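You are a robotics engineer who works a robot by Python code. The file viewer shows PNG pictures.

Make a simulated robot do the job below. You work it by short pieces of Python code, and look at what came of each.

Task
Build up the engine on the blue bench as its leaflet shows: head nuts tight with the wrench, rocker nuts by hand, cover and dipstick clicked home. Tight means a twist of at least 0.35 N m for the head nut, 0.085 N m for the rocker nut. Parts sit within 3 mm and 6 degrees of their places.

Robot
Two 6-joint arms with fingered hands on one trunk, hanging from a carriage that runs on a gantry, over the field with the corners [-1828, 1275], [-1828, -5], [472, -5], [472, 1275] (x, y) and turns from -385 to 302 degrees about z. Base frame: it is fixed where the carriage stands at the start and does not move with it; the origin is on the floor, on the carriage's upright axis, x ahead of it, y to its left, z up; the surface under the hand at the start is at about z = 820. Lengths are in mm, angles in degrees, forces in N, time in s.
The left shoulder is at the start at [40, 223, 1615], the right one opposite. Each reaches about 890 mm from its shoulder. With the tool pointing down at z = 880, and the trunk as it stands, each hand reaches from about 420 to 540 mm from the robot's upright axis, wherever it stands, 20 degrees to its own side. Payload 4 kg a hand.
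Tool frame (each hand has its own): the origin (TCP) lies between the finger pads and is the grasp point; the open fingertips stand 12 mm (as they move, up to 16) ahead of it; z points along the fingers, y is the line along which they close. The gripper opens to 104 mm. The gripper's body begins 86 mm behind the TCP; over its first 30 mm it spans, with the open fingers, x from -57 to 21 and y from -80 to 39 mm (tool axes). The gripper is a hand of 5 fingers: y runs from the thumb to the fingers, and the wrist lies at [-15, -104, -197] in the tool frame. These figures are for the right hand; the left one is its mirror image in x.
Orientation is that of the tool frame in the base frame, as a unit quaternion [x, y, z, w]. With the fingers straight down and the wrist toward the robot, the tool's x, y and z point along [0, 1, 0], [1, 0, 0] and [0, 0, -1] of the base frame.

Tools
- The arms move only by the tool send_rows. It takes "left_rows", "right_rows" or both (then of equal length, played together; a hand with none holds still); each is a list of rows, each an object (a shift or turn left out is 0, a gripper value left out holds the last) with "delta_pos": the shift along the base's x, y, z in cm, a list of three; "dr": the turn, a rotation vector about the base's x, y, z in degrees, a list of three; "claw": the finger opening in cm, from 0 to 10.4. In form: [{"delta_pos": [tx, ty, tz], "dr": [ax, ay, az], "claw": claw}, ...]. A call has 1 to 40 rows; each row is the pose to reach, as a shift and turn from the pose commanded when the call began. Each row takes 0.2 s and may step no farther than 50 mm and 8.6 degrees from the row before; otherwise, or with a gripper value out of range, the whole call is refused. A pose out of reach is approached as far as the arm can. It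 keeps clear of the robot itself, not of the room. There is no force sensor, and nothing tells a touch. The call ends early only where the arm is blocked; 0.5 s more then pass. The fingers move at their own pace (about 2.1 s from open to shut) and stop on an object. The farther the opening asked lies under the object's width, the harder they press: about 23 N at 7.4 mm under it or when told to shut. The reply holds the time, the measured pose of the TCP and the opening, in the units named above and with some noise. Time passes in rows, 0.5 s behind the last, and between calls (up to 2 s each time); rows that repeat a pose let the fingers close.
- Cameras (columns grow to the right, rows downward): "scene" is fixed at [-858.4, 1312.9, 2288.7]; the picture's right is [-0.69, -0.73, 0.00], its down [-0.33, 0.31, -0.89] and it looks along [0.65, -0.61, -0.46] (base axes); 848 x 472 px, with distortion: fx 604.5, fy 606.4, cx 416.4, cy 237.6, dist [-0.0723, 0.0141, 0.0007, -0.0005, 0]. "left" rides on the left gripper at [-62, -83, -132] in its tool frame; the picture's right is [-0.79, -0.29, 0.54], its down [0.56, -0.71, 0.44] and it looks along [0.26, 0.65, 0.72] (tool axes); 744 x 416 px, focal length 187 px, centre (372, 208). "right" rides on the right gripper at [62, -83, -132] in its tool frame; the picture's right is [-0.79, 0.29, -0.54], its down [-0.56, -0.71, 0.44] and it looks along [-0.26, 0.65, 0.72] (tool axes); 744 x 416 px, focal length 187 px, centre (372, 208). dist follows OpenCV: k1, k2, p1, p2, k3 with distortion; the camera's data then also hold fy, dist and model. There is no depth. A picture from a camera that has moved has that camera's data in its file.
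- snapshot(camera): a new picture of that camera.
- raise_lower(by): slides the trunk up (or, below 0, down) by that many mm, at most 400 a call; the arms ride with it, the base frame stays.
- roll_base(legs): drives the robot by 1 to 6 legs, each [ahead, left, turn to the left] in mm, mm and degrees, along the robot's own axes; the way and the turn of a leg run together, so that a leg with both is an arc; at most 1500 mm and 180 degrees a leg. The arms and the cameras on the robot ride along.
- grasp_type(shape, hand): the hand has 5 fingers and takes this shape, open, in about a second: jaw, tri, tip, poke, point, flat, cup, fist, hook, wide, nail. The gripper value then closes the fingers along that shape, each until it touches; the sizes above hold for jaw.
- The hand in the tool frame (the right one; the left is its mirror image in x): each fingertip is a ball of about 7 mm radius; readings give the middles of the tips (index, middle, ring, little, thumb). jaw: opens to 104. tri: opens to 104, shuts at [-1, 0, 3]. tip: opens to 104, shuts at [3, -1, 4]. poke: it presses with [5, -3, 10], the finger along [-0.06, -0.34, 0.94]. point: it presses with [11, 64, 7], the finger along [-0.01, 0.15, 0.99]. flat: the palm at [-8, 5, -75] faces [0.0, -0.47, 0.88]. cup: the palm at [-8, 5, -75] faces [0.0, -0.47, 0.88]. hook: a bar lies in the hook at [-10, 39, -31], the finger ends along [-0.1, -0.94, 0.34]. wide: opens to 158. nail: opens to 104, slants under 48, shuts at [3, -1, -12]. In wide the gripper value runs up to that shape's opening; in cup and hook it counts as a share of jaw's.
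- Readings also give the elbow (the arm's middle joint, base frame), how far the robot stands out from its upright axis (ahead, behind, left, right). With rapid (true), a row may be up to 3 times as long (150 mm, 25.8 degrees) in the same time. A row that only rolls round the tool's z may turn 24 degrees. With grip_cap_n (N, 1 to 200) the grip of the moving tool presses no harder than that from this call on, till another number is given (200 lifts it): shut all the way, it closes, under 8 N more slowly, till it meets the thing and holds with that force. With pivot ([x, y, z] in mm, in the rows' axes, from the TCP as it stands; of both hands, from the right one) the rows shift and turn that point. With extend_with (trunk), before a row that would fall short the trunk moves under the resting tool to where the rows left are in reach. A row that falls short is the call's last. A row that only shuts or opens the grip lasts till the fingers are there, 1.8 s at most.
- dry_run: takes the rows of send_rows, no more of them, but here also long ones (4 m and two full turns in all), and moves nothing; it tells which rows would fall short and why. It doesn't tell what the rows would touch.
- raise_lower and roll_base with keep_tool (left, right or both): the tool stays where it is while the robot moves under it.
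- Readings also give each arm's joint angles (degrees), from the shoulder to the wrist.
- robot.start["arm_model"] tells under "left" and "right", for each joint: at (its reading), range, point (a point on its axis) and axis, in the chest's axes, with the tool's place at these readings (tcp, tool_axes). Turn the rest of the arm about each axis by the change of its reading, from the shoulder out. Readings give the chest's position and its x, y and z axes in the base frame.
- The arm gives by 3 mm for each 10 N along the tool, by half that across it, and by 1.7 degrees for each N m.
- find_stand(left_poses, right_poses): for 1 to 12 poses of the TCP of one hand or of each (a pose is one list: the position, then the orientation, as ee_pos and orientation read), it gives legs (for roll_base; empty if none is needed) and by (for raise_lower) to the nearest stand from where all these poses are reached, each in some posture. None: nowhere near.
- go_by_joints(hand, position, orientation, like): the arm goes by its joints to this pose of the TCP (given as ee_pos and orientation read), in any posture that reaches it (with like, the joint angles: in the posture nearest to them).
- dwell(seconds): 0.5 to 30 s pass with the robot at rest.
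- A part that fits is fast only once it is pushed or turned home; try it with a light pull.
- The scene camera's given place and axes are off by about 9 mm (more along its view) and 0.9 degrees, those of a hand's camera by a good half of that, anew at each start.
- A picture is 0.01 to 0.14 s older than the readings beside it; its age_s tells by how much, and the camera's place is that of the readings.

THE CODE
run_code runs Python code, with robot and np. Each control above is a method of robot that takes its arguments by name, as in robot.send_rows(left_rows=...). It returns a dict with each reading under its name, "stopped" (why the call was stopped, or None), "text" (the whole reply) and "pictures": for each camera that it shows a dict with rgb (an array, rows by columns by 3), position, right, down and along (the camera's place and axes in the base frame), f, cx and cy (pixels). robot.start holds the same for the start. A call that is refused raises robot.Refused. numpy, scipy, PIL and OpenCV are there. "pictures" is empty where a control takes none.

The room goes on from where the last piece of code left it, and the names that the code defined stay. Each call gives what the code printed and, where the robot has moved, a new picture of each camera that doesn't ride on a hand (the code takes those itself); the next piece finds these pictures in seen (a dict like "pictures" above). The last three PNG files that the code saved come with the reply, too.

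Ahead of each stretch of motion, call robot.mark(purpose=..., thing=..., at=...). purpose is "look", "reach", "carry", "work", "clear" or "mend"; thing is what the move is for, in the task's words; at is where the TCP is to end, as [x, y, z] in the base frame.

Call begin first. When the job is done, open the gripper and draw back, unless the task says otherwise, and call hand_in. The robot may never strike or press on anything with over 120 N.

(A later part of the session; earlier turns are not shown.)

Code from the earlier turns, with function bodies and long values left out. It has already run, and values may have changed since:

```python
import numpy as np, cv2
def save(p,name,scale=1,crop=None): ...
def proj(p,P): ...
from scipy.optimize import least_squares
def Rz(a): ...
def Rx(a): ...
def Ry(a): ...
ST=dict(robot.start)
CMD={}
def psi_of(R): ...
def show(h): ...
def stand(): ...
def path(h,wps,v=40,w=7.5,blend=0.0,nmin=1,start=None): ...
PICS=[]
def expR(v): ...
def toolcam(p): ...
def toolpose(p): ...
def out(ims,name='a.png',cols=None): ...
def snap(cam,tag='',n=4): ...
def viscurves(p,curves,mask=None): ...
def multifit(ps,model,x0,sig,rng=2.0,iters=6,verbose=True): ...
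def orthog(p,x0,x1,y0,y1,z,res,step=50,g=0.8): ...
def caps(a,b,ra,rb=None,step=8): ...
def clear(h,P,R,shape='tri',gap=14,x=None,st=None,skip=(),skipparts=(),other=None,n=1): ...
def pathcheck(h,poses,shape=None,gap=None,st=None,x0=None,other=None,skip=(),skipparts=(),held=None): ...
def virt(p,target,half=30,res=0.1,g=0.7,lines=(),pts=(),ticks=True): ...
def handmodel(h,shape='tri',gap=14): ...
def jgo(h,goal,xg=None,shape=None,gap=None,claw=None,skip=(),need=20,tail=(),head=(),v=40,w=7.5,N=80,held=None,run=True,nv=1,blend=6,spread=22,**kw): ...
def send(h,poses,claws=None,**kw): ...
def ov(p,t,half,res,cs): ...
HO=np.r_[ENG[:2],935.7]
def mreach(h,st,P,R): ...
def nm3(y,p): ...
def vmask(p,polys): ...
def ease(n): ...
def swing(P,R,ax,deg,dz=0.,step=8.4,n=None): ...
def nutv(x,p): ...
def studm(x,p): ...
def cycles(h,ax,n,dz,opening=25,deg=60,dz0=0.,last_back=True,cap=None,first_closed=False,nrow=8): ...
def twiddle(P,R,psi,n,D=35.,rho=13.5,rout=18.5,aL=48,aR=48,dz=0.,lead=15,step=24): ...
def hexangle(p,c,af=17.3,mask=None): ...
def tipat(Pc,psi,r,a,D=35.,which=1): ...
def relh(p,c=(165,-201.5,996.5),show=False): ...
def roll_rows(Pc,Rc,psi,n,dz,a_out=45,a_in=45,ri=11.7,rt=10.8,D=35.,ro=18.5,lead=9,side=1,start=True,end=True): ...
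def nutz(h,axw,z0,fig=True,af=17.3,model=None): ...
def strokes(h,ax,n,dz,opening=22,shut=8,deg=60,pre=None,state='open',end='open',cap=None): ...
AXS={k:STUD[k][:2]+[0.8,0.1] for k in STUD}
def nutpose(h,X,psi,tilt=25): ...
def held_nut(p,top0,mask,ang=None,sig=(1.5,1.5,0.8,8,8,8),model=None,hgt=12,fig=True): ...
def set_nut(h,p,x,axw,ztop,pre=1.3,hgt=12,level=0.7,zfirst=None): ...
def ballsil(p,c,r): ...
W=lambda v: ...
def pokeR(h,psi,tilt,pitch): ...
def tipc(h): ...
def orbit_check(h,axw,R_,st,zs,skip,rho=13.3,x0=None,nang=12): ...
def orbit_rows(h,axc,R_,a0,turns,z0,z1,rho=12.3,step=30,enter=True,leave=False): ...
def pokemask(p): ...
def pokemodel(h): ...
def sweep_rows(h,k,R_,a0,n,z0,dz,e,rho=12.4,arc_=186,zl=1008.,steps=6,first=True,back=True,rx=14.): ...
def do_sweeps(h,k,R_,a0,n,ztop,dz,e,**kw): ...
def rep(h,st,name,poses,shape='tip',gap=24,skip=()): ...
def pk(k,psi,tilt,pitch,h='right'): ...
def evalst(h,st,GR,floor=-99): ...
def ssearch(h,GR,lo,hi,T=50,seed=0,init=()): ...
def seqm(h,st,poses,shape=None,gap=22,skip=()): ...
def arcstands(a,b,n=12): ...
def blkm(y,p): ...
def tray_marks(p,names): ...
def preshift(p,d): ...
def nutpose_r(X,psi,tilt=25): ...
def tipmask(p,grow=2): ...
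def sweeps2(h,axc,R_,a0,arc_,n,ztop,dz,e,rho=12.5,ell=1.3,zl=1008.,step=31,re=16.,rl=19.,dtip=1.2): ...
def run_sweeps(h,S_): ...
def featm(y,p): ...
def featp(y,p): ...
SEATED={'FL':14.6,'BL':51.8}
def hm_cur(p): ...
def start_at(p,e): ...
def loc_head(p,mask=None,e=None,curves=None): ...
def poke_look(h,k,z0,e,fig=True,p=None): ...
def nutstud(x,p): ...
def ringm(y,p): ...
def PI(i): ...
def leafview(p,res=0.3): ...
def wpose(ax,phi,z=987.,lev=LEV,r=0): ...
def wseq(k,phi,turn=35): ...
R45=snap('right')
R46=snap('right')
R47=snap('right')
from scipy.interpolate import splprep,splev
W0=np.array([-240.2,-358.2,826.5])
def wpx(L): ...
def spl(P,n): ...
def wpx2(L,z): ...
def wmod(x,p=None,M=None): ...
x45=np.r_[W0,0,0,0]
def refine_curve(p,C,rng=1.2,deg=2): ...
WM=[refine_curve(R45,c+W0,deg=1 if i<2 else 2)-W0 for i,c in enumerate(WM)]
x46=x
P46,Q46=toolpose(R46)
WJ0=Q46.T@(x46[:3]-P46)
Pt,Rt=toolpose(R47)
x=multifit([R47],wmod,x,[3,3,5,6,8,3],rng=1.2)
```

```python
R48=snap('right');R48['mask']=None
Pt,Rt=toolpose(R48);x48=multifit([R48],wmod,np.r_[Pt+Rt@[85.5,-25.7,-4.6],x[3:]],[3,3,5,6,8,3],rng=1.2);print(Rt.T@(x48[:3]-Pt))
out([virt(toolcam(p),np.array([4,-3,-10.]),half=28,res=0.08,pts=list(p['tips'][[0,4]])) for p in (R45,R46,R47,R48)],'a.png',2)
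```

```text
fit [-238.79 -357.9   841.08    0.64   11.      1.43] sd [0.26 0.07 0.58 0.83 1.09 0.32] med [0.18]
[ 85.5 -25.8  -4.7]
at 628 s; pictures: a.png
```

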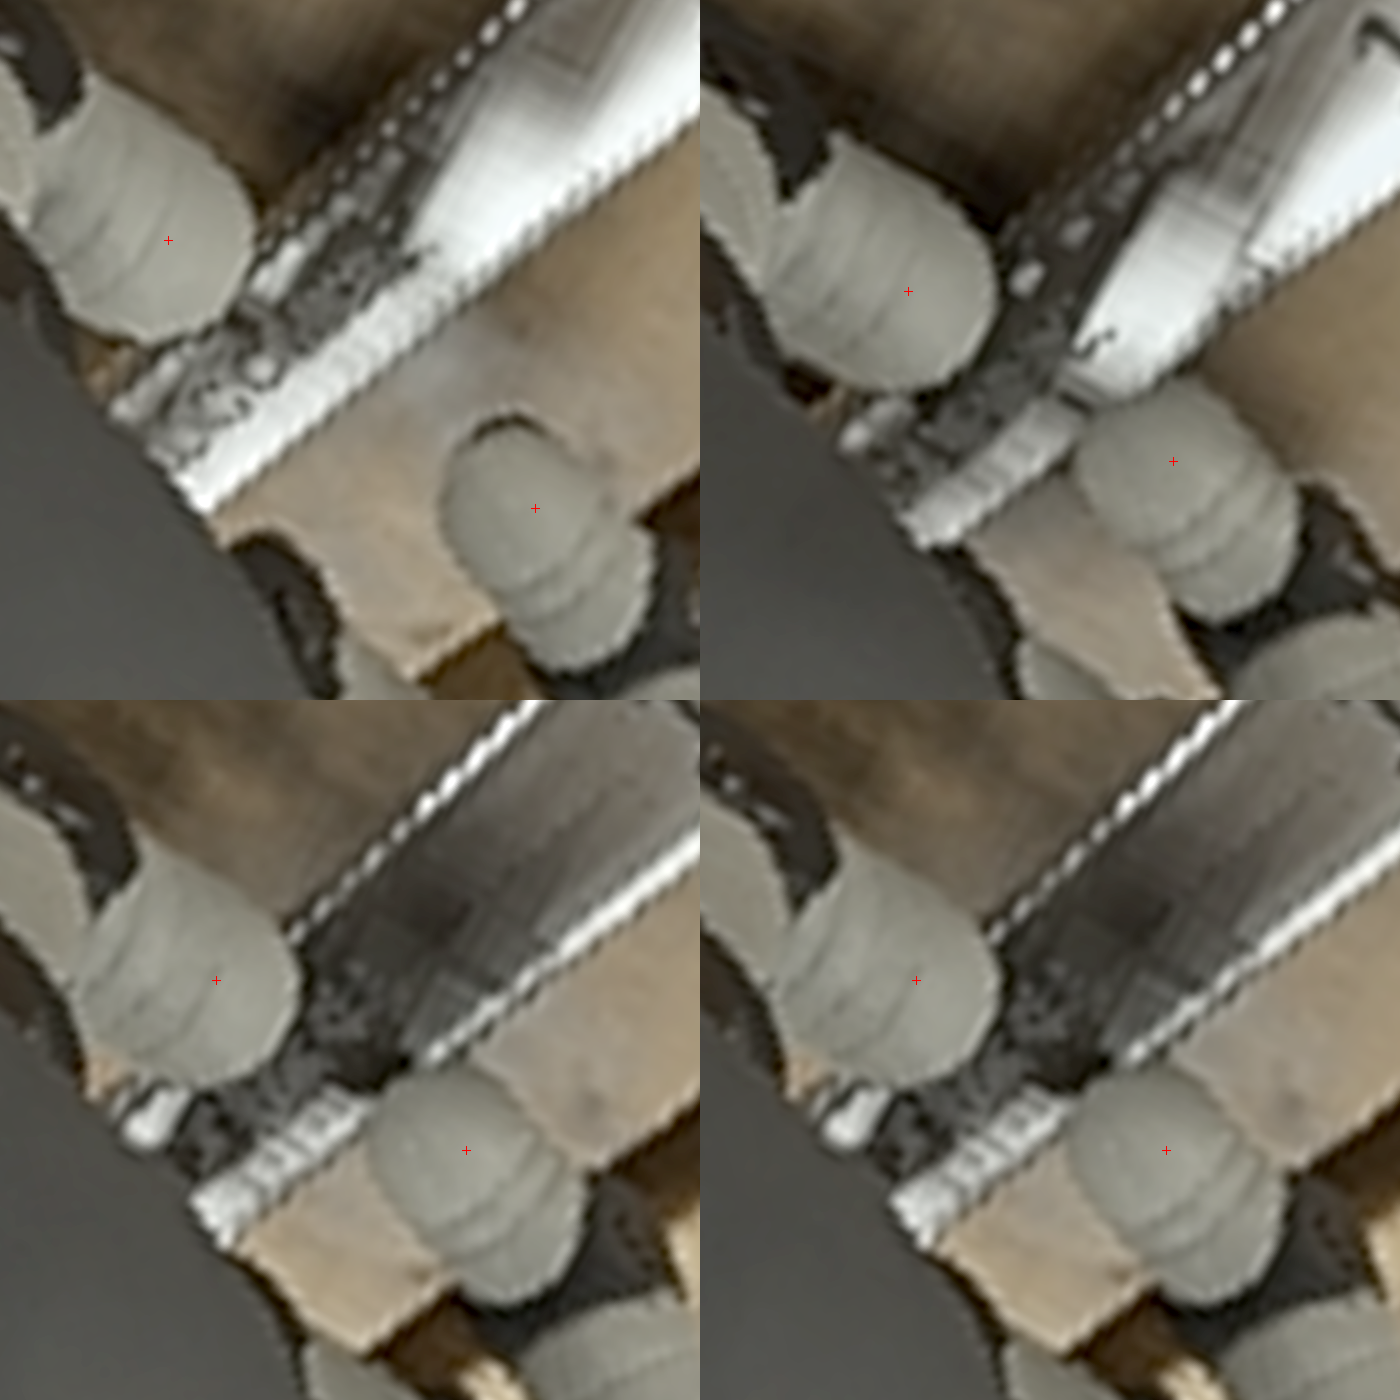

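```python
for c in WM[:2]:
    d=c[-1]-c[0];print(np.degrees(np.arctan2(d[1],d[0])))
OD=-74.6;uo=np.array([np.cos(np.radians(OD)),np.sin(np.radians(OD)),0]);no=np.array([-uo[1],uo[0],0])
print('edges lateral',(WM[0]@no).mean(),(WM[1]@no).mean(),'along',(WM[0]@uo)[[0,-1]],(WM[1]@uo)[[0,-1]],'root',(WM[2]@uo).min())
WJ=Rt.T@(x48[:3]-Pt);WR=Rt.T@expR([2.0,11.,0])@Rz(1.2)
def wtool(ax,od,z=991.,back=0.,lat=0.):
    """tool pose that puts the jaw (opening toward od) level on the nut at ax, drawn back by 'back'"""
    Rw=Rz(od-OD);X=np.r_[ax[:2],z]+Rw@(-uo*back+no*lat);R=Rw@WR.T
    return X-R@WJ,R
def wheld():
    A=np.vstack([caps((-2.5,20,-3),(-3,165,-3),8,8),[[-4,185,0,14],[-13,3,-3,6],[12,9,-3,6],[-10,-7,-3,4],[14,-2,-3,4],[-3,15,-3,8]]])
    return np.c_[WJ+A[:,:3]@WR.T,A[:,3]]
def nailmodel():
    S_,lab=handmodel('right','tip',14);S_=S_.copy();m=np.isin(lab,['index','indextip','thumb','thumbtip'])&(S_[:,2]>-25);S_[m,2]=-25+(S_[m,2]+25)*0.46
    return S_,lab
NM=nailmodel()
def wopts(k): return [SEATED[k]+30+60*i for i in range(-3,4)]
st0=stand()
for k in AXS:
    for od in wopts(k):
        ps=[wtool(AXS[k],od,back=25)]+[wtool(AXS[k],od-d) for d in (0,15,30)]
        m,x=seqm('right',st0,ps)
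        if m>-10:
            c=min(clear('right',P,R,(np.vstack([NM[0],wheld()]),np.r_[NM[1],['held']*len(wheld())]),skip=('nut'+k,'stud'+k,'head','plat')) for P,R in ps)
            print(k,round(od,1),'phi',round((od-195.4)%360),'m %.0f'%m,x.round(),c)
```

```text
-74.87042925451138
-75.55700732059864
edges lateral -8.749757126318075 8.515998043466103 along [-6.2  9.4] [-6.2  9.7] root -11.10469778195437
FL -136.2 phi 28 m -7 [  17.   -9.   86.   11. -115. -133.] (25.9, 'valveL', 'held')
FL -76.2 phi 88 m -7 [  -1.  -20.  100.  -32. -115.  151.] (25.0, 'plug', 'held')
FL -16.2 phi 148 m -3 [  -7.  -15.  105.  -37. -112.  119.] (-3.6, 'nutFR', 'index')
FL 43.8 phi 208 m 15 [-16.   4. 115. -21. -90.  68.] (-15.5, 'nutFR', 'held')
FL 103.8 phi 268 m 34 [ -9.  22. 109.  15. -73.  16.] (-15.3, 'nutBL', 'held')
FL 163.8 phi 328 m 17 [ 10.  18.  93.  37. -86. -49.] (9.1, 'nutBL', 'thumb')
FL 223.8 phi 28 m -7 [  17.   -9.   86.   11. -115. -133.] (25.9, 'valveL', 'held')
FR -75.7 phi 89 m -8 [ -14.  -12.  114.  -25. -115.  148.] (21.1, 'plug', 'held')
FR -15.7 phi 149 m 2 [ -20.   -4.  118.  -26. -113.  120.] (25.4, 'plug', 'held')
FR 44.3 phi 209 m 21 [-34.  23. 123.  -7. -84.  82.] (22.6, 'valveR', 'held')
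FR 104.3 phi 269 m 29 [-29.  43. 115.  24. -57.  30.] (-15.1, 'nutBR', 'held')
FR 164.3 phi 329 m 18 [ -5.  34. 104.  51. -78. -45.] (-11.8, 'pedL', 'index')
BL -42.5 phi 122 m -9 [   8.   -6.   92.  -18. -115.  150.] (-12.6, 'nutFL', 'held')
BL 17.5 phi 182 m 13 [  -7.    5.  106.  -21. -102.   91.] (-11.9, 'nutBR', 'held')
BL 77.5 phi 242 m 36 [ -8.  26. 104.   8. -75.  42.] (4.4, 'pedL', 'held')
BL 137.5 phi 302 m 24 [ 11.  26.  86.  38. -74. -28.] (7.2, 'pedL', 'held')
BL 197.5 phi 2 m 6 [ 27.  15.  70.  39. -97. -87.] (14.2, 'pedL', 'held')
BR 10.5 phi 175 m 12 [ -21.   18.  116.   -8. -103.  106.] (10.5, 'pedR', 'held')
BR 70.5 phi 235 m 33 [-29.  44. 111.  15. -65.  65.] (7.8, 'pedR', 'held')
BR 130.5 phi 295 m 32 [ -8.  44.  97.  49. -61. -15.] (4.5, 'pedR', 'held')
BR 190.5 phi 355 m 6 [ 12.  29.  86.  54. -93. -78.] (-15.6, 'nutBL', 'held')
at 628 s; pictures: none, as the robot has not moved
```

```python
OD=-75.0;uo=np.array([np.cos(np.radians(OD)),np.sin(np.radians(OD)),0]);no=np.array([-uo[1],uo[0],0])
g1=wtool(AXS['FR'],44.3,z=1002,back=50);g2=wtool(AXS['FR'],44.3,z=995,back=27)
m,xg=mreach('right',stand(),*g1);P0,R0=CMD['right']
ps=jgo('right',g1,xg=xg,shape=NM,gap=14,held=wheld(),head=[(P0+[5,0,35],R0)],tail=[g2],need=14,v=30,w=6,run=False)
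print(len(ps));print(np.array([np.r_[P,psi_of(R),np.degrees(np.arccos(-(R@WR)[2,2]*-1))] for P,R in ps]).round(0))
```

```text
plan (3.1999999999999993, (17.2, 'head', 'held'), 22) {'margin': 17.5, 'clear': (6.3, 'head', 'held', 22), 'jump': 8, 'n': 23, 'x': array([-39.7,  46.9, 118.6,  10.6, -61.1,  69.4])}
23
code319:5: RuntimeWarning: invalid value encountered in arccos
  print(len(ps));print(np.array([np.r_[P,psi_of(R),np.degrees(np.arccos(-(R@WR)[2,2]*-1))] for P,R in ps]).round(0))
[[-241. -271.  853.  167.   11.]
 [-238. -269.  873.  170.   11.]
 [-235. -265.  873.  176.   10.]
 [-230. -262.  875. -179.    9.]
 [-223. -261.  878. -173.    8.]
 [-215. -261.  882. -167.    7.]
 [-206. -261.  887. -161.    6.]
 [-196. -262.  893. -155.    5.]
 [-185. -264.  899. -149.    5.]
 [-174. -265.  906. -143.    4.]
 [-163. -267.  913. -137.    3.]
 [-151. -269.  920. -131.    3.]
 [-140. -270.  927. -125.    2.]
 [-128. -272.  934. -119.    2.]
 [-116. -274.  942. -113.    2.]
 [-104. -275.  950. -107.    2.]
 [ -93. -277.  958. -101.    1.]
 [ -81. -278.  966.  -95.    1.]
 [ -70. -280.  974.  -89.    1.]
 [ -58. -281.  982.  -83.    1.]
 [ -47. -282.  990.  -77.    0.]
 [ -34. -273.  989.  -75.   nan]
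 [ -27. -266.  986.  -75.   nan]]
at 628 s; pictures: none, as the robot has not moved
```

```python
ps=jgo('right',g1,xg=xg,shape=NM,gap=14,held=wheld(),head=[(P0+[8,0,65],R0)],tail=[g2],need=14,v=30,w=6,blend=14,run=False)
HW=(np.vstack([NM[0],wheld()]),np.r_[NM[1],['held']*len(wheld())])
print([clear('right',P,R,HW)[:2] for P,R in ps])
robot.mark(purpose='carry',thing='wrench to the head nut',at=[float(v) for v in g2[0]])
send('right',ps);show('right');print(ST['right_fingertips'])
R49=snap('right');save(R49,'a.png',2)
```

```text
plan (3.6999999999999993, (17.7, 'head', 'held'), 23) {'margin': 13.9, 'clear': (6.3, 'head', 'held', 23), 'jump': 8, 'n': 24, 'x': array([-39.7,  46.9, 118.6,  10.6, -61.1,  69.4])}
[(25.8, 'table'), (55.3, 'table'), (76.4, 'table'), (77.4, 'table'), (78.9, 'cover'), (68.7, 'cover'), (58.5, 'cover'), (49.2, 'cover'), (41.4, 'cover'), (36.6, 'cover'), (35.2, 'knob'), (30.4, 'knob'), (32.8, 'knob'), (39.8, 'knob'), (49.4, 'knob'), (62.2, 'knob'), (68.6, 'head'), (55.2, 'head'), (42.7, 'head'), (31.0, 'head'), (21.4, 'head'), (17.1, 'head'), (11.2, 'head'), (6.3, 'head')]
right t 633.0 P [ -26.2 -264.2  987.5] err [0.3 2.1 1.1] rerr [0.  0.  0.1] psi -74.6 tilt 11.2 gap 6.0 q [-40.1  47.1 119.1  10.4 -61.3  69.7]
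[[7.5, 11.7, -8.2], [-10.0, -3.6, -57.7], [-26.6, -3.6, -66.3], [-43.6, -6.5, -70.1], [0.1, -11.6, -14.7]]
at 633 s; pictures: scene, a.png
```

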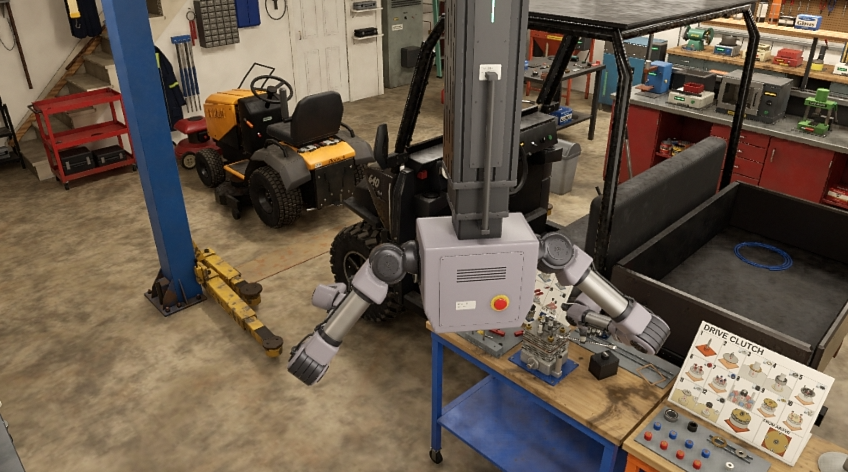

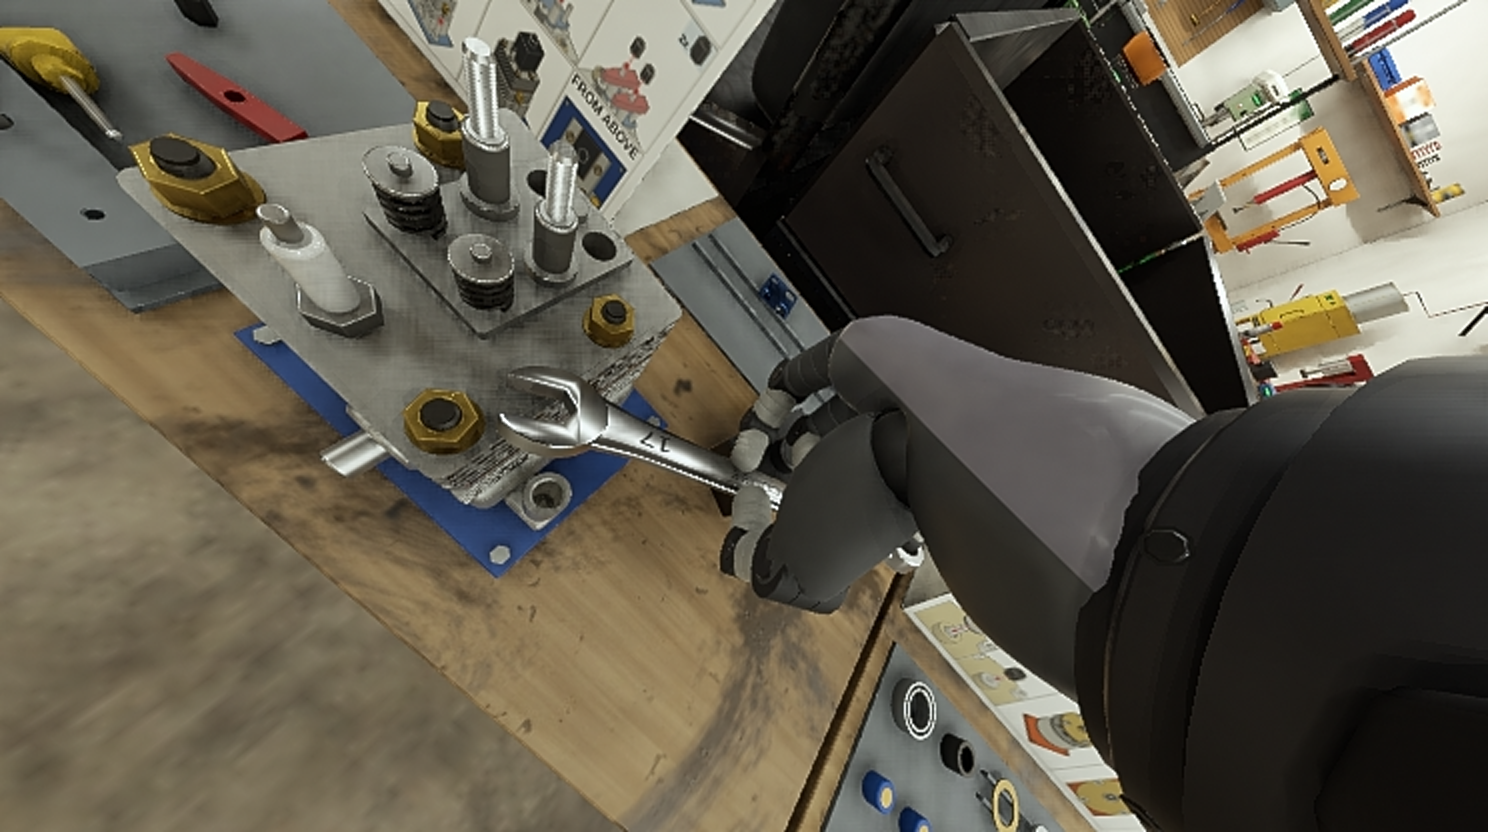

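```python
out([virt(toolcam(p),np.array([45,-12,-10.]),half=70,res=0.2) for p in (R48,R49)]+[virt(toolcam(p),np.array([4,-3,-10.]),half=28,res=0.08,pts=list(p['tips'][[0,4]])) for p in (R48,R49)],'a.png',2)
```

```text
at 633 s; pictures: a.png
```

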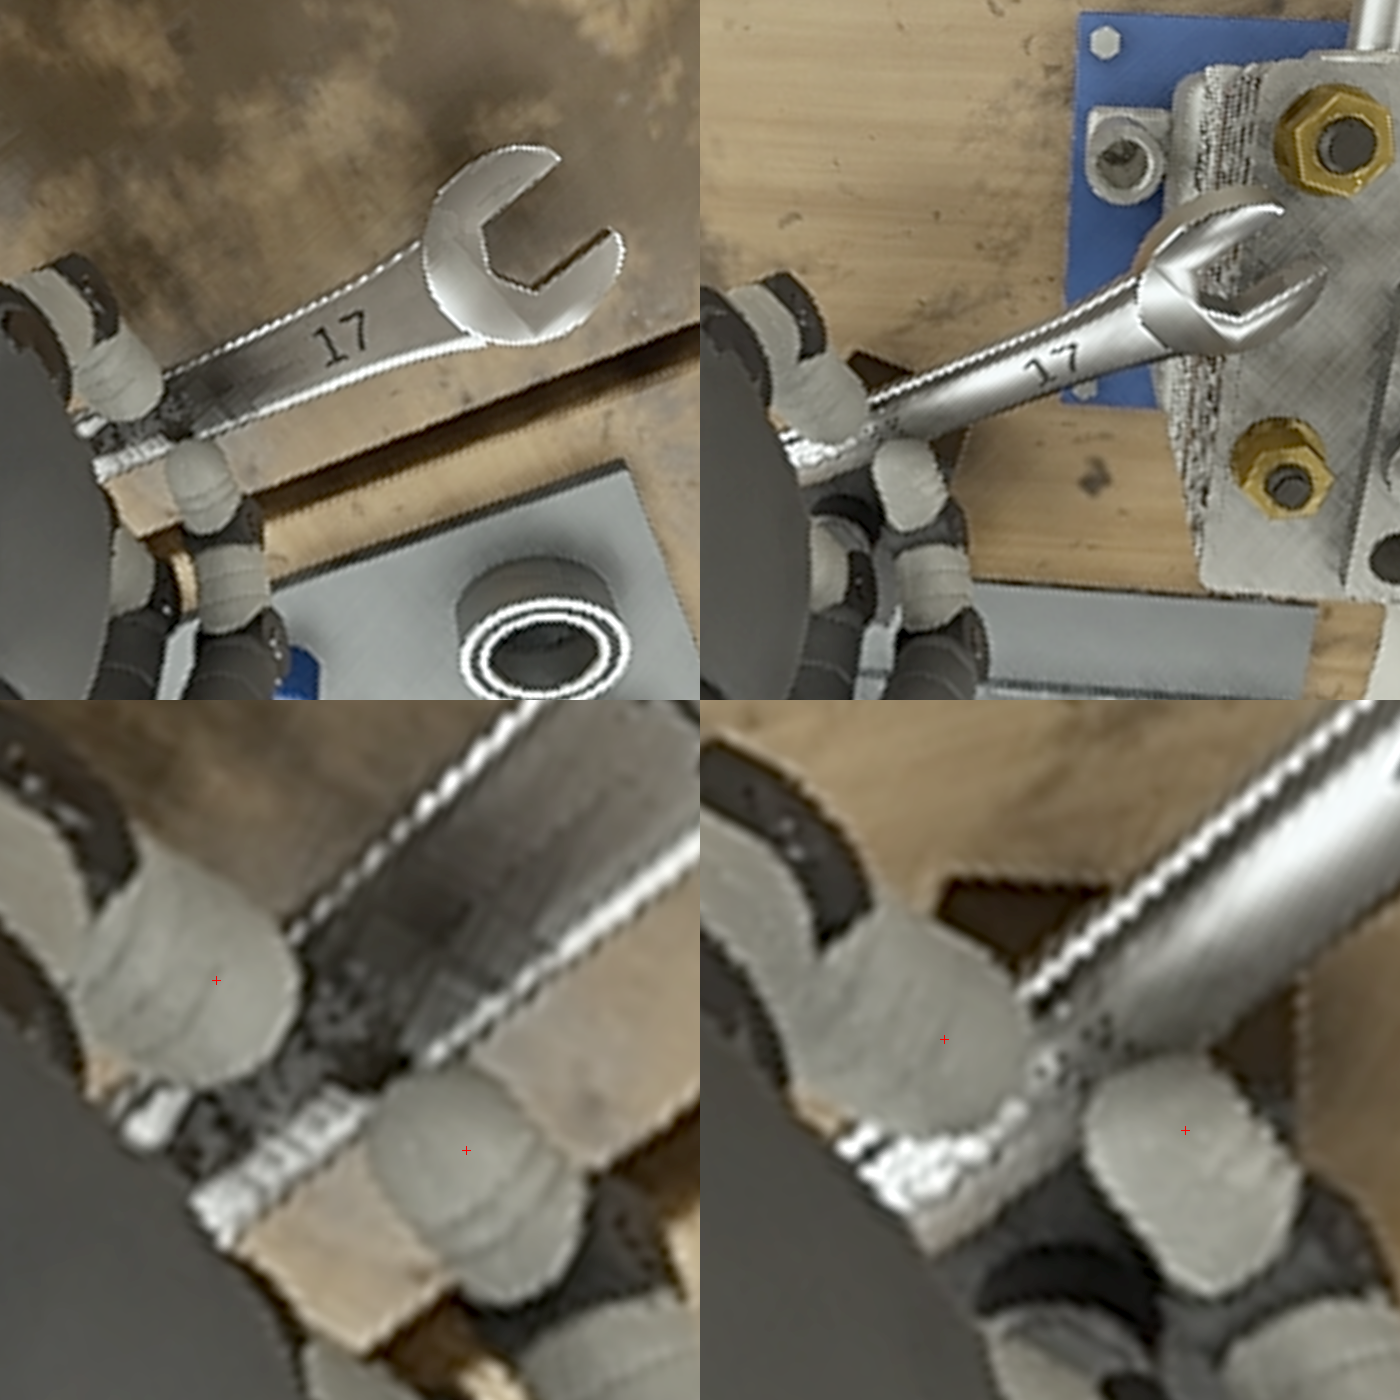

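```python
def wtoolmod(x,p=None,M=None):
    # pose in the tool frame: jaw point, then pitch, roll, yaw about the wrench's own axes from the pinch orientation
    R=WR0@Rz(x[5])@Rx(x[3])@Ry(x[4]);return [(c@R.T+x[:3],0) for c in (M or WM)]
WR0=Q46.T.copy()
def wfit(p,x0,M=None,sig=(3,3,5,5,10,3),rng=2.5,fig=True):
    q=toolcam(p);q['mask']=None;f=lambda x,p_:wtoolmod(x,p_,M)
    x=multifit([q],f,x0,sig,rng=rng,verbose=False);x=multifit([q],f,x,sig,rng=1.2)
    if fig: out([ov(q,x[:3]+[-20,6,0],55,0.11,f(x,q))],'a.png')
    return x
xw=wfit(R49,[86,-22,-6,2,-28,0],M=WM[:6])
xw=wfit(R49,xw,M=WM[:6])
```

```text
fit [ 86.95 -18.83  -2.94   1.38 -31.3   -3.44] sd [0.12 0.66 1.28 0.77 0.46 0.49] med [0.17]
fit [ 87.04 -18.12  -1.52   1.64 -30.53  -3.53] sd [0.12 0.67 1.29 0.75 0.5  0.5 ] med [0.2]
at 633 s; pictures: a.png
```

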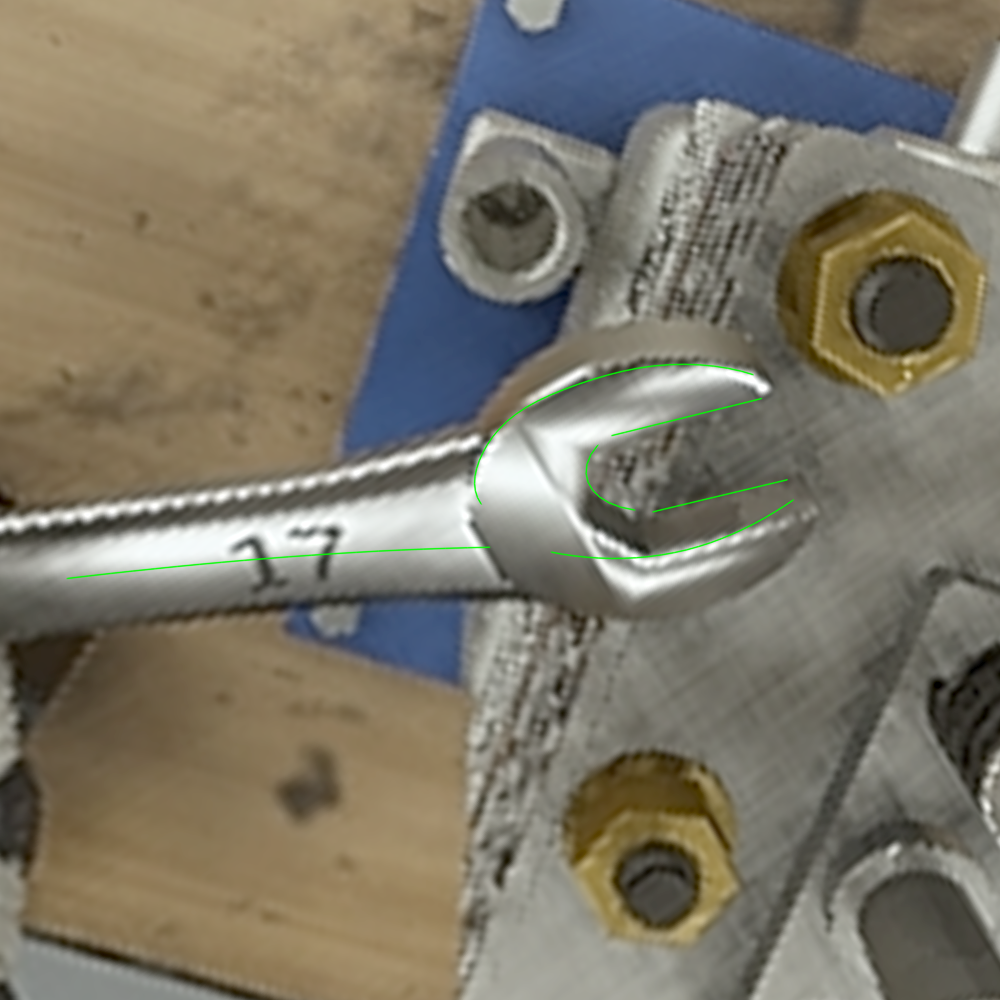

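```python
q=toolcam(R49);_=ov(q,xw[:3]+[-20,6,0],55,0.11,wtoolmod(xw));V=q['V']
Pw=np.array([[-229.0,-366.5],[-245.75,-370.8],[-250.4,-353.25],[-231,-337],[-255.3,-340.]]);Pw=np.c_[Pw,np.full(5,826.5)]-W0
UV=np.array([[770,394],[814,512],[648,556],[482,432],[520,592]],float)
def f(x): 
    R=WR0@Rz(x[5])@Rx(x[3])@Ry(x[4]);return np.r_[(proj(V,Pw@R.T+x[:3])-UV).ravel()/6,(x-[86,-18,-6,2,-20,-3])/[3,5,4,3,10,4]]
s=least_squares(f,[86,-18,-6,2,-20,-3]);print(s.x,s.fun.round(1))
xw=wfit(R49,s.x,M=WM[:6],rng=1.5)
```

```text
[ 86.5 -18.7  -7.6   0.4 -15.   -4.5] [ 0.9 -0.1 -1.  -0.1 -0.7 -0.3 -0.3  0.1  1.1  0.3  0.2 -0.1 -0.4 -0.5  0.5 -0.4]
fit [ 86.59 -17.66  -7.07  -0.21 -16.82  -1.32] sd [0.1  0.54 0.99 0.63 0.58 0.44] med [0.2]
at 633 s; pictures: a.png
```

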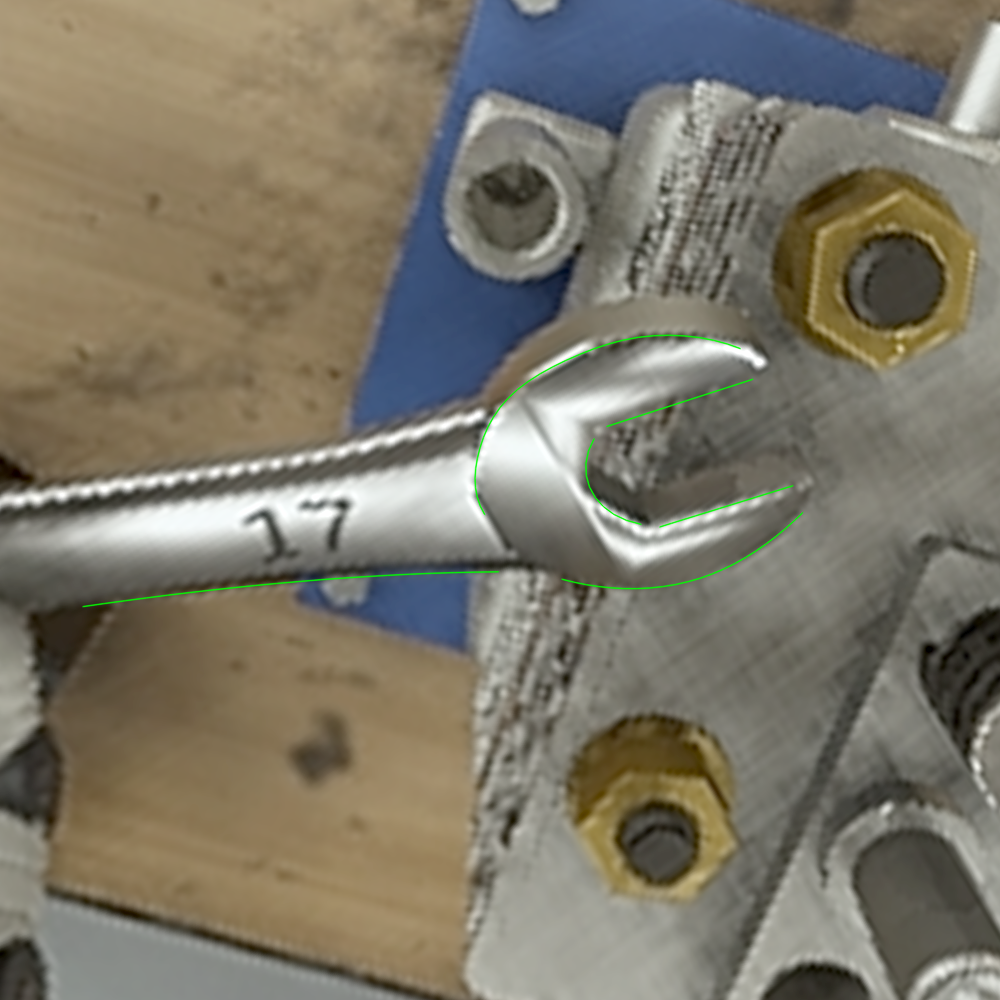

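```python
def wmask(p,x,grow=3):
    q=toolcam(p);R=WR0@Rz(x[5])@Rx(x[3])@Ry(x[4]);m=tipmask(p).copy()
    for pts in (np.vstack(WM[:5]),np.vstack([WM[5],WM[6],[[-11,110,0],[5,110,0],[-15,18,0],[10,18,0]]])):
        A=np.vstack([pts,pts-[0,0,7]])@R.T+x[:3];hull=cv2.convexHull(proj(q,A).astype(np.int32))
        cv2.fillConvexPoly(m,hull,0);cv2.polylines(m,[hull],True,0,2*grow)
    return m
Pt,Rt=loc_head(R49,mask=wmask(R49,xw),e=[-0.5,1.4,0])
def wworld(p,x):
    Pt,Rt=toolpose(p);return Pt+Rt@x[:3],Rt@WR0@Rz(x[5])@Rx(x[3])@Ry(x[4])
X,Rw=wworld(R49,xw);A=np.vstack(WM[:5]);A=(A-[0,0,6.8])@Rw.T+X;print(X,'lowest',A[A[:,2].argmin()],'normal',Rw[:,2])
R49['mask']=None
for k in ('FR','BR'):
    x=multifit([R49],nutv,np.r_[AXS[k],992,SEATED[k]],[0.5,0.5,0.5,5],rng=1.5)
out([ov(R49,HO+[-10,0,50],80,0.16,viscurves(R49,hm_cur(R49),wmask(R49,xw)))],'a.png')
```

```text
fit [-0.05 -0.05 -0.1   0.02 -0.03  0.  ] sd [0.12 0.15 0.15 0.05 0.05 0.03] n 287 / 344 med 0.24
tool by camera [ -25.6 -264.1  986.9] minus reading [ 0.6  0.1 -0.6] minus cmd [0.9 2.2 0.5]
[  53.9 -225.9  996.4] lowest [  56.2 -241.6  980.4] normal [ 0.2 -0.4  0.9]
fit [  68.64 -201.38  991.65   16.88] sd [0.12 0.05 0.38 1.1 ] med [0.23]
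fit [  68.5  -273.32  991.82   43.56] sd [0.13 0.21 0.39 1.78] med [0.21]
at 633 s; pictures: a.png
```

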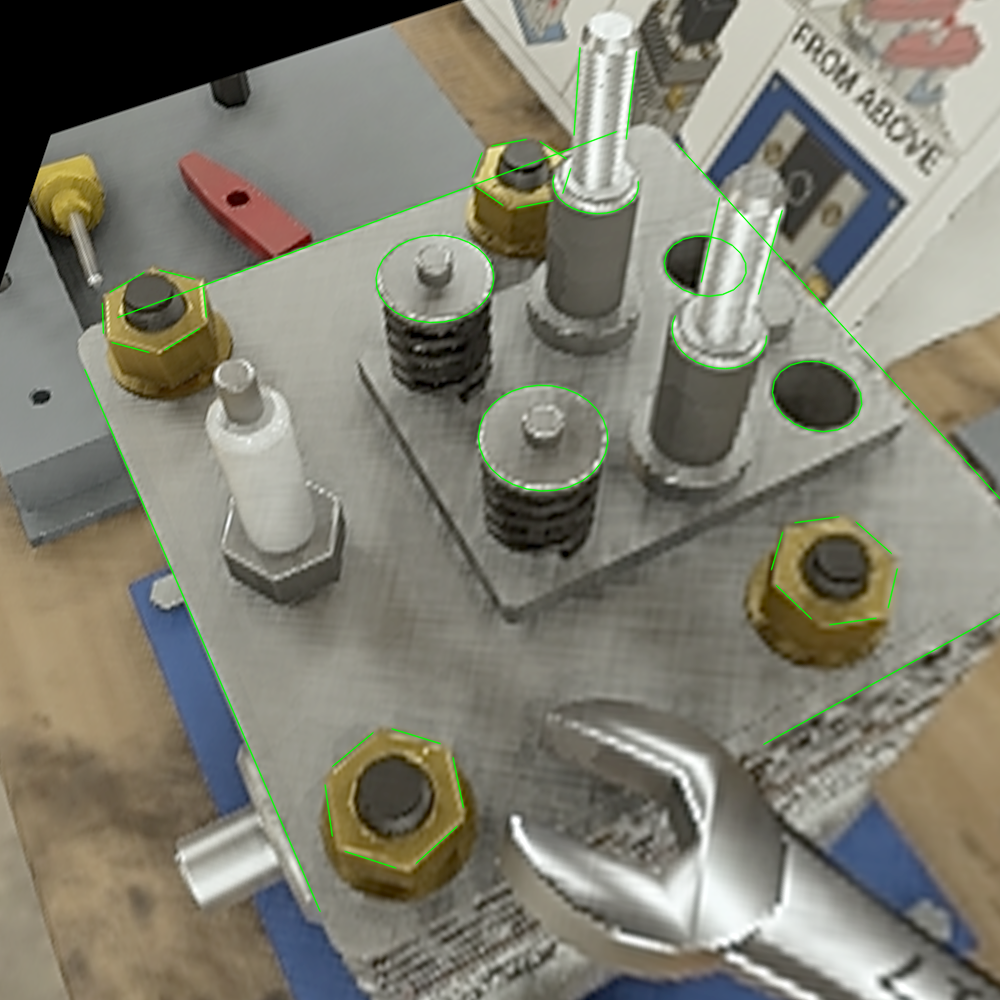

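```python
def setW(x):
    global WJ,WR
    WJ=np.array(x[:3],float);WR=WR0@Rz(x[5])@Rx(x[3])@Ry(x[4])
ER=np.array([0.9,2.2,0.5])
setW([86.6,-18.5,-7.2,0.3,-14,-1.5])
g=wtool(AXS['FR'],45.5,z=996,back=26);g=(g[0]-ER,g[1])
P0,R0=CMD['right'];ps=path('right',[g],v=10,w=5,nmin=6)
print(pathcheck('right',ps,NM,held=wheld(),skip=('head',)))
robot.mark(purpose='reach',thing='head nut with the wrench',at=[float(v) for v in g[0]])
send('right',ps,[0]*len(ps),grip_cap_n=12);show('right');print(ST['right_fingertips'])
R50=snap('right');xw=wfit(R50,[86.6,-18.5,-7.2,0.3,-14,-1.5],M=WM[:6],rng=2)
```

```text
{'margin': 18.2, 'clear': (9.5, 'nutFR', 'held', 0), 'jump': 9, 'n': 7, 'x': array([-47.8,  37.4, 110. , -36.2, -37.4,  95.2])}
right t 634.9 P [ -25.9 -268.2  989. ] err [-0.9  1.2  0.5] rerr [-0.1  0.2  0.3] psi -70.5 tilt 14.0 gap 5.7 q [-48.1  37.4 110.3 -36.3 -37.4  95. ]
[[6.7, 10.4, -10.4], [-10.0, -3.6, -57.7], [-26.4, -5.5, -65.9], [-43.6, -6.5, -70.1], [-1.6, -14.3, -11.8]]
fit [ 87.3  -15.63   0.12  -3.78 -10.53  -2.33] sd [0.23 0.82 1.57 0.95 1.09 0.63] med [0.24]
at 635 s; pictures: scene, a.png
```

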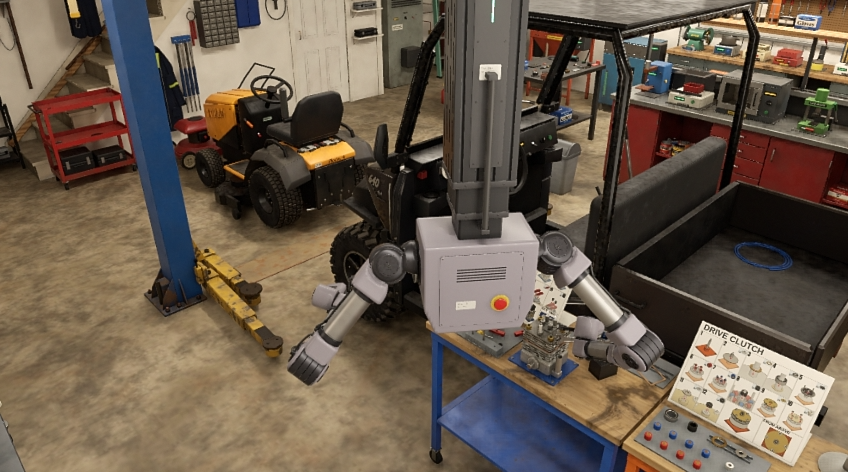

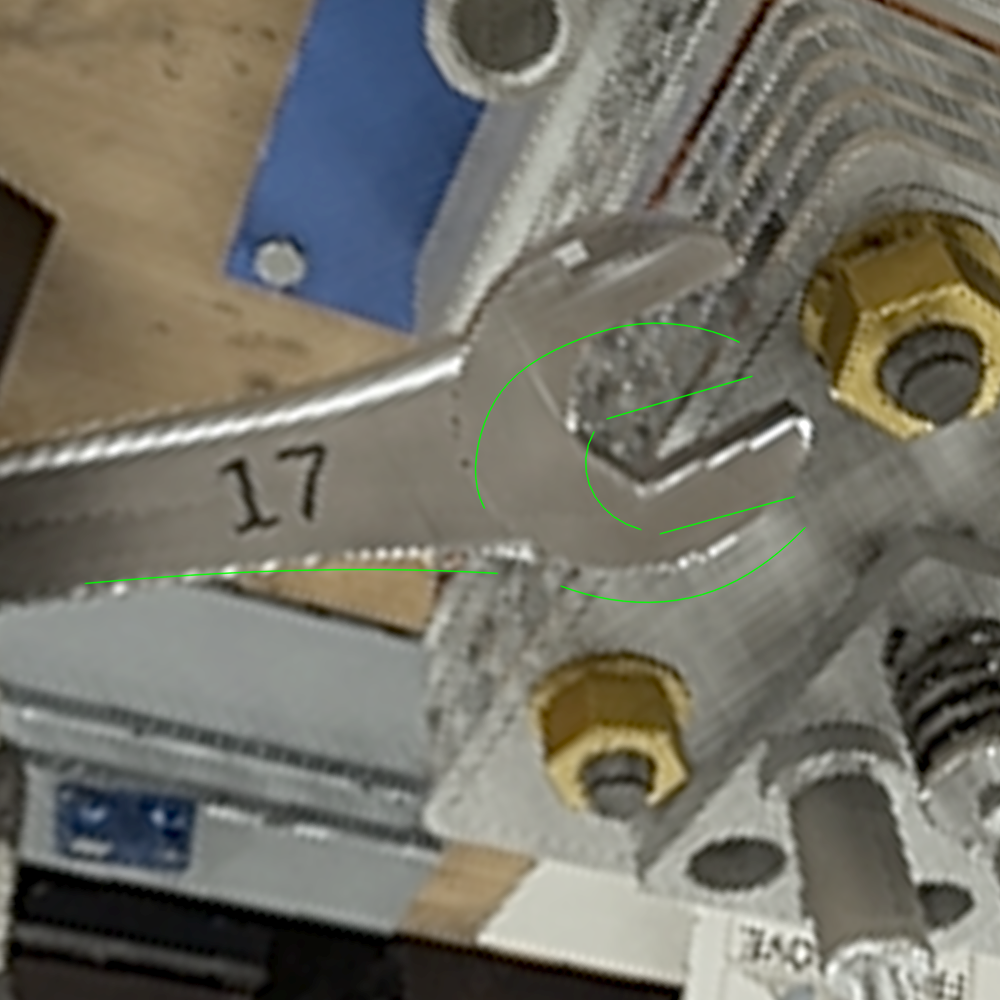

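```python
q=toolcam(R50);_=ov(q,xw[:3]+[-20,6,0],55,0.11,wtoolmod(xw));V=q['V']
UV=np.array([[742,268],[812,424],[645,484],[462,350],[530,552]],float)
s=least_squares(f,[86,-22,-6,2,10,0]) if False else None
def f(x): 
    R=WR0@Rz(x[5])@Rx(x[3])@Ry(x[4]);return np.r_[(proj(V,Pw@R.T+x[:3])-UV).ravel()/6,(x-[86,-22,-6,2,10,0])/[3,5,4,3,15,4]]
s=least_squares(f,[86,-22,-6,2,10,0]);print(s.x,s.fun.round(1))
xw=wfit(R50,s.x,M=WM[:6],rng=1.5)
out([virt(toolcam(p),np.array([4,-3,-10.]),half=28,res=0.08,pts=list(p['tips'][[0,4]])) for p in (R48,R50)],'b.png',2)
```

```text
[ 84.8 -25.6  -3.7   1.5   4.8   1.7] [ 0.7  0.6 -0.8 -0.9  0.3  0.9 -0.5 -0.6  0.4  0.1 -0.4 -0.7  0.6 -0.2 -0.3  0.4]
fit [ 84.56 -25.77  -3.02   3.05   1.19   0.5 ] sd [0.11 0.42 0.94 0.9  1.11 0.54] med [0.22]
at 635 s; pictures: a.png, b.png
```

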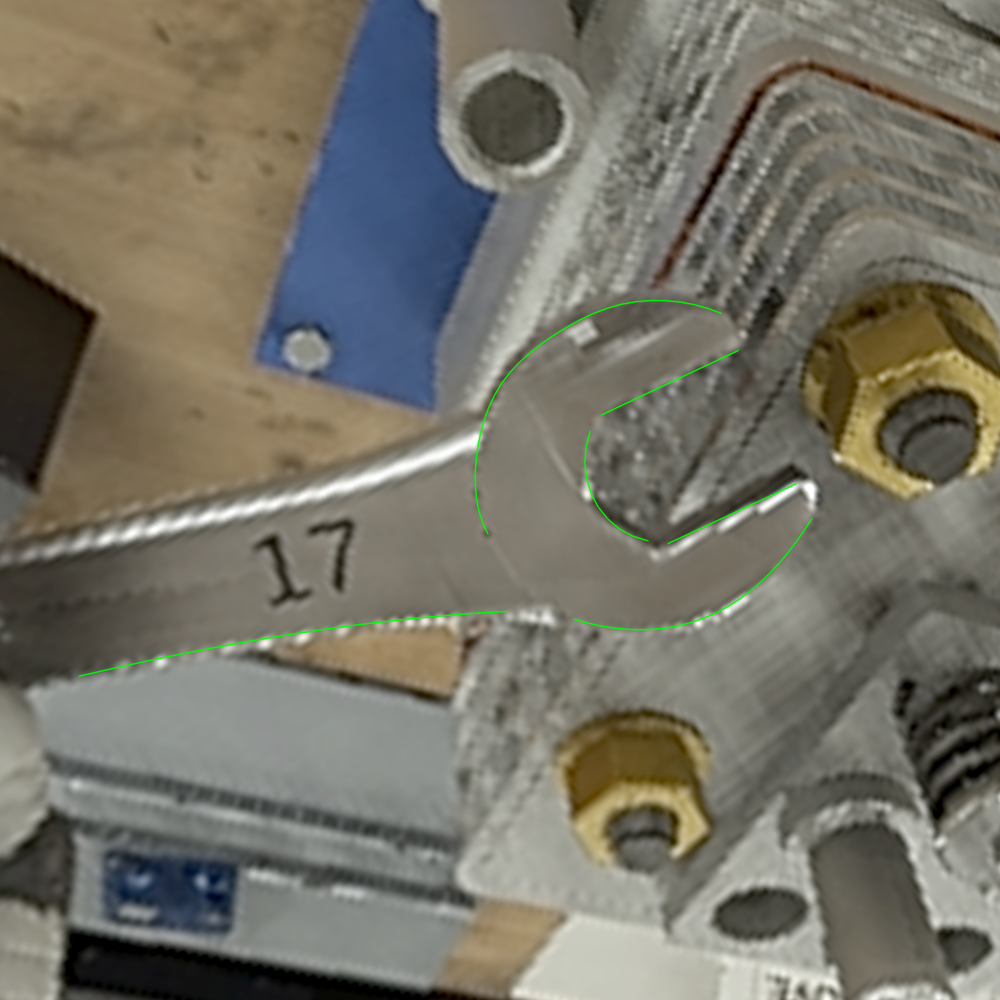

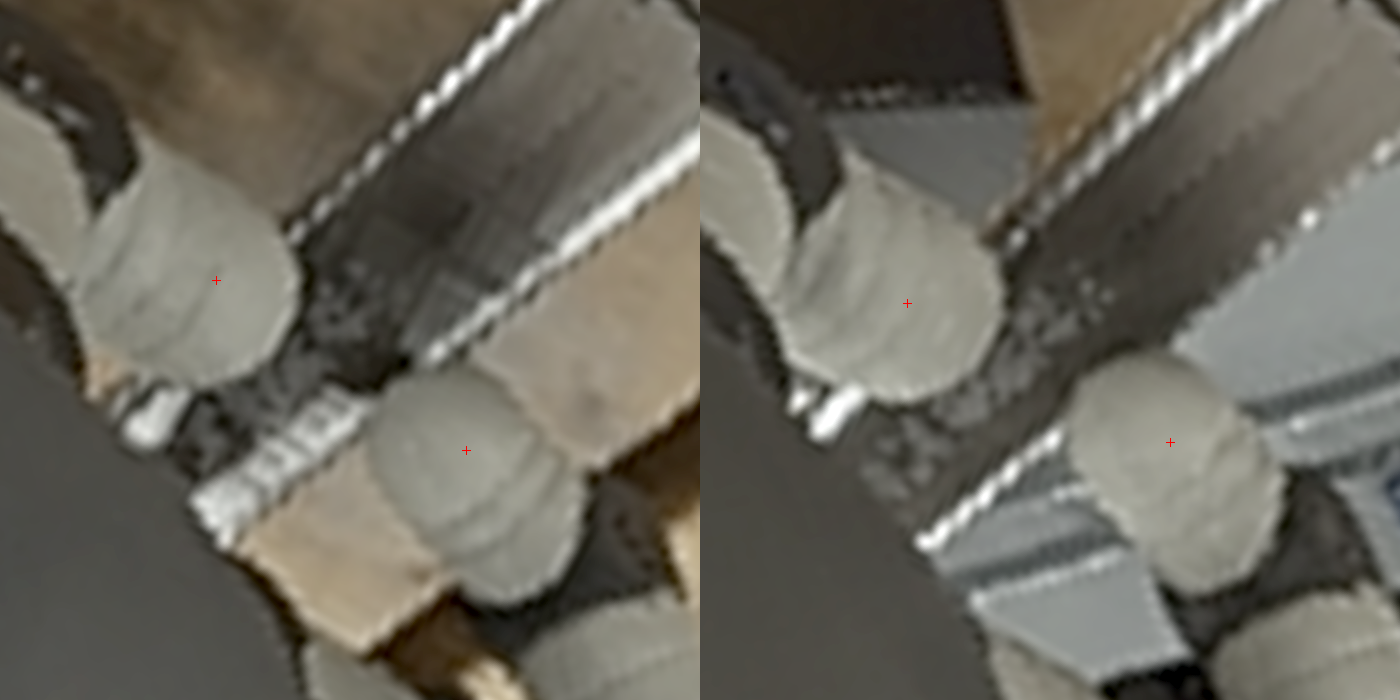

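```python
setW([85,-24.8,-3.3,2.5,0.5,0.5])
g=wtool(AXS['FR'],45.5,z=994,back=24);g=(g[0]-ER,g[1])
ps=path('right',[g],v=10,w=4,nmin=5)
print(pathcheck('right',ps,NM,held=wheld(),skip=('head',)))
send('right',ps,[0]*len(ps),grip_cap_n=9);show('right');print(ST['right_fingertips'])
R51=snap('right');xw=wfit(R51,[85,-24.8,-3.3,2.5,0.5,0.5],M=WM[:6],rng=2.5)
```

```text
{'margin': 18.5, 'clear': (8.9, 'nutFR', 'held', 4), 'jump': 9, 'n': 5, 'x': array([-44. ,  43.2, 116.8,  -5.2, -50. ,  76.2])}
right t 636.4 P [ -24.1 -267.   986. ] err [-1.5  2.2 -0.4] rerr [-0.3  0.3  0.2] psi -72.7 tilt 2.0 gap 5.1 q [-44.1  42.6 116.9  -5.8 -50.2  75.8]
[[6.7, 10.4, -10.4], [-10.0, -3.6, -57.7], [-26.4, -5.5, -65.9], [-42.7, -8.6, -69.1], [-0.6, -13.0, -13.2]]
fit [ 84.28 -25.69  -5.37  -0.29  -3.55   1.39] sd [0.09 0.36 0.79 0.69 0.82 0.41] med [0.16]
at 636 s; pictures: scene, a.png
```

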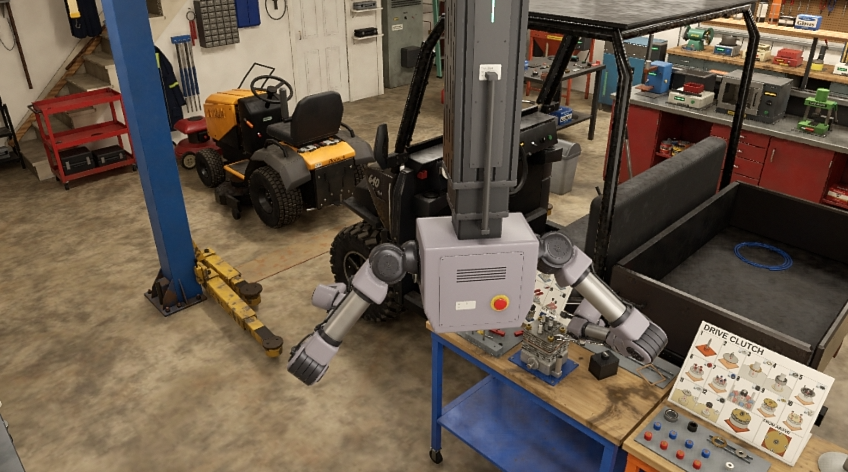

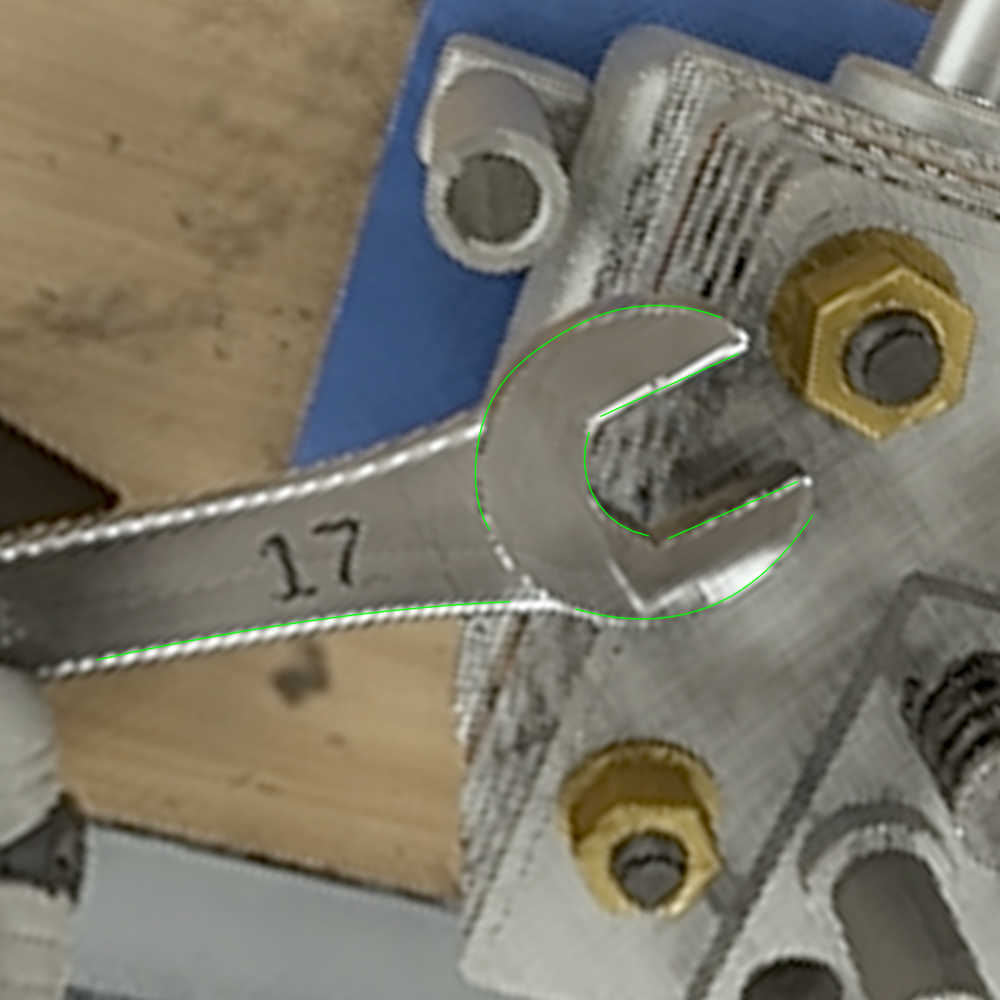

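```python
out([virt(toolcam(p),np.array([4,-3,-10.]),half=22,res=0.08) for p in (R46,R48,R49,R50,R51,PICS[65]) ],'b.png',3)
for p in (R46,R48,R49,R50,R51): print(p['t'],p['tips'][[0,4]].tolist())
```

```text
626.0 [[6.5, 11.1, -11.9], [0.4, -16.6, -14.2]]
627.7 [[6.5, 10.0, -11.6], [0.3, -15.7, -11.8]]
633.0 [[7.5, 11.7, -8.2], [0.1, -11.6, -14.7]]
634.9 [[6.7, 10.4, -10.4], [-1.6, -14.3, -11.8]]
636.4 [[6.7, 10.4, -10.4], [-0.6, -13.0, -13.2]]
at 636 s; pictures: b.png
```

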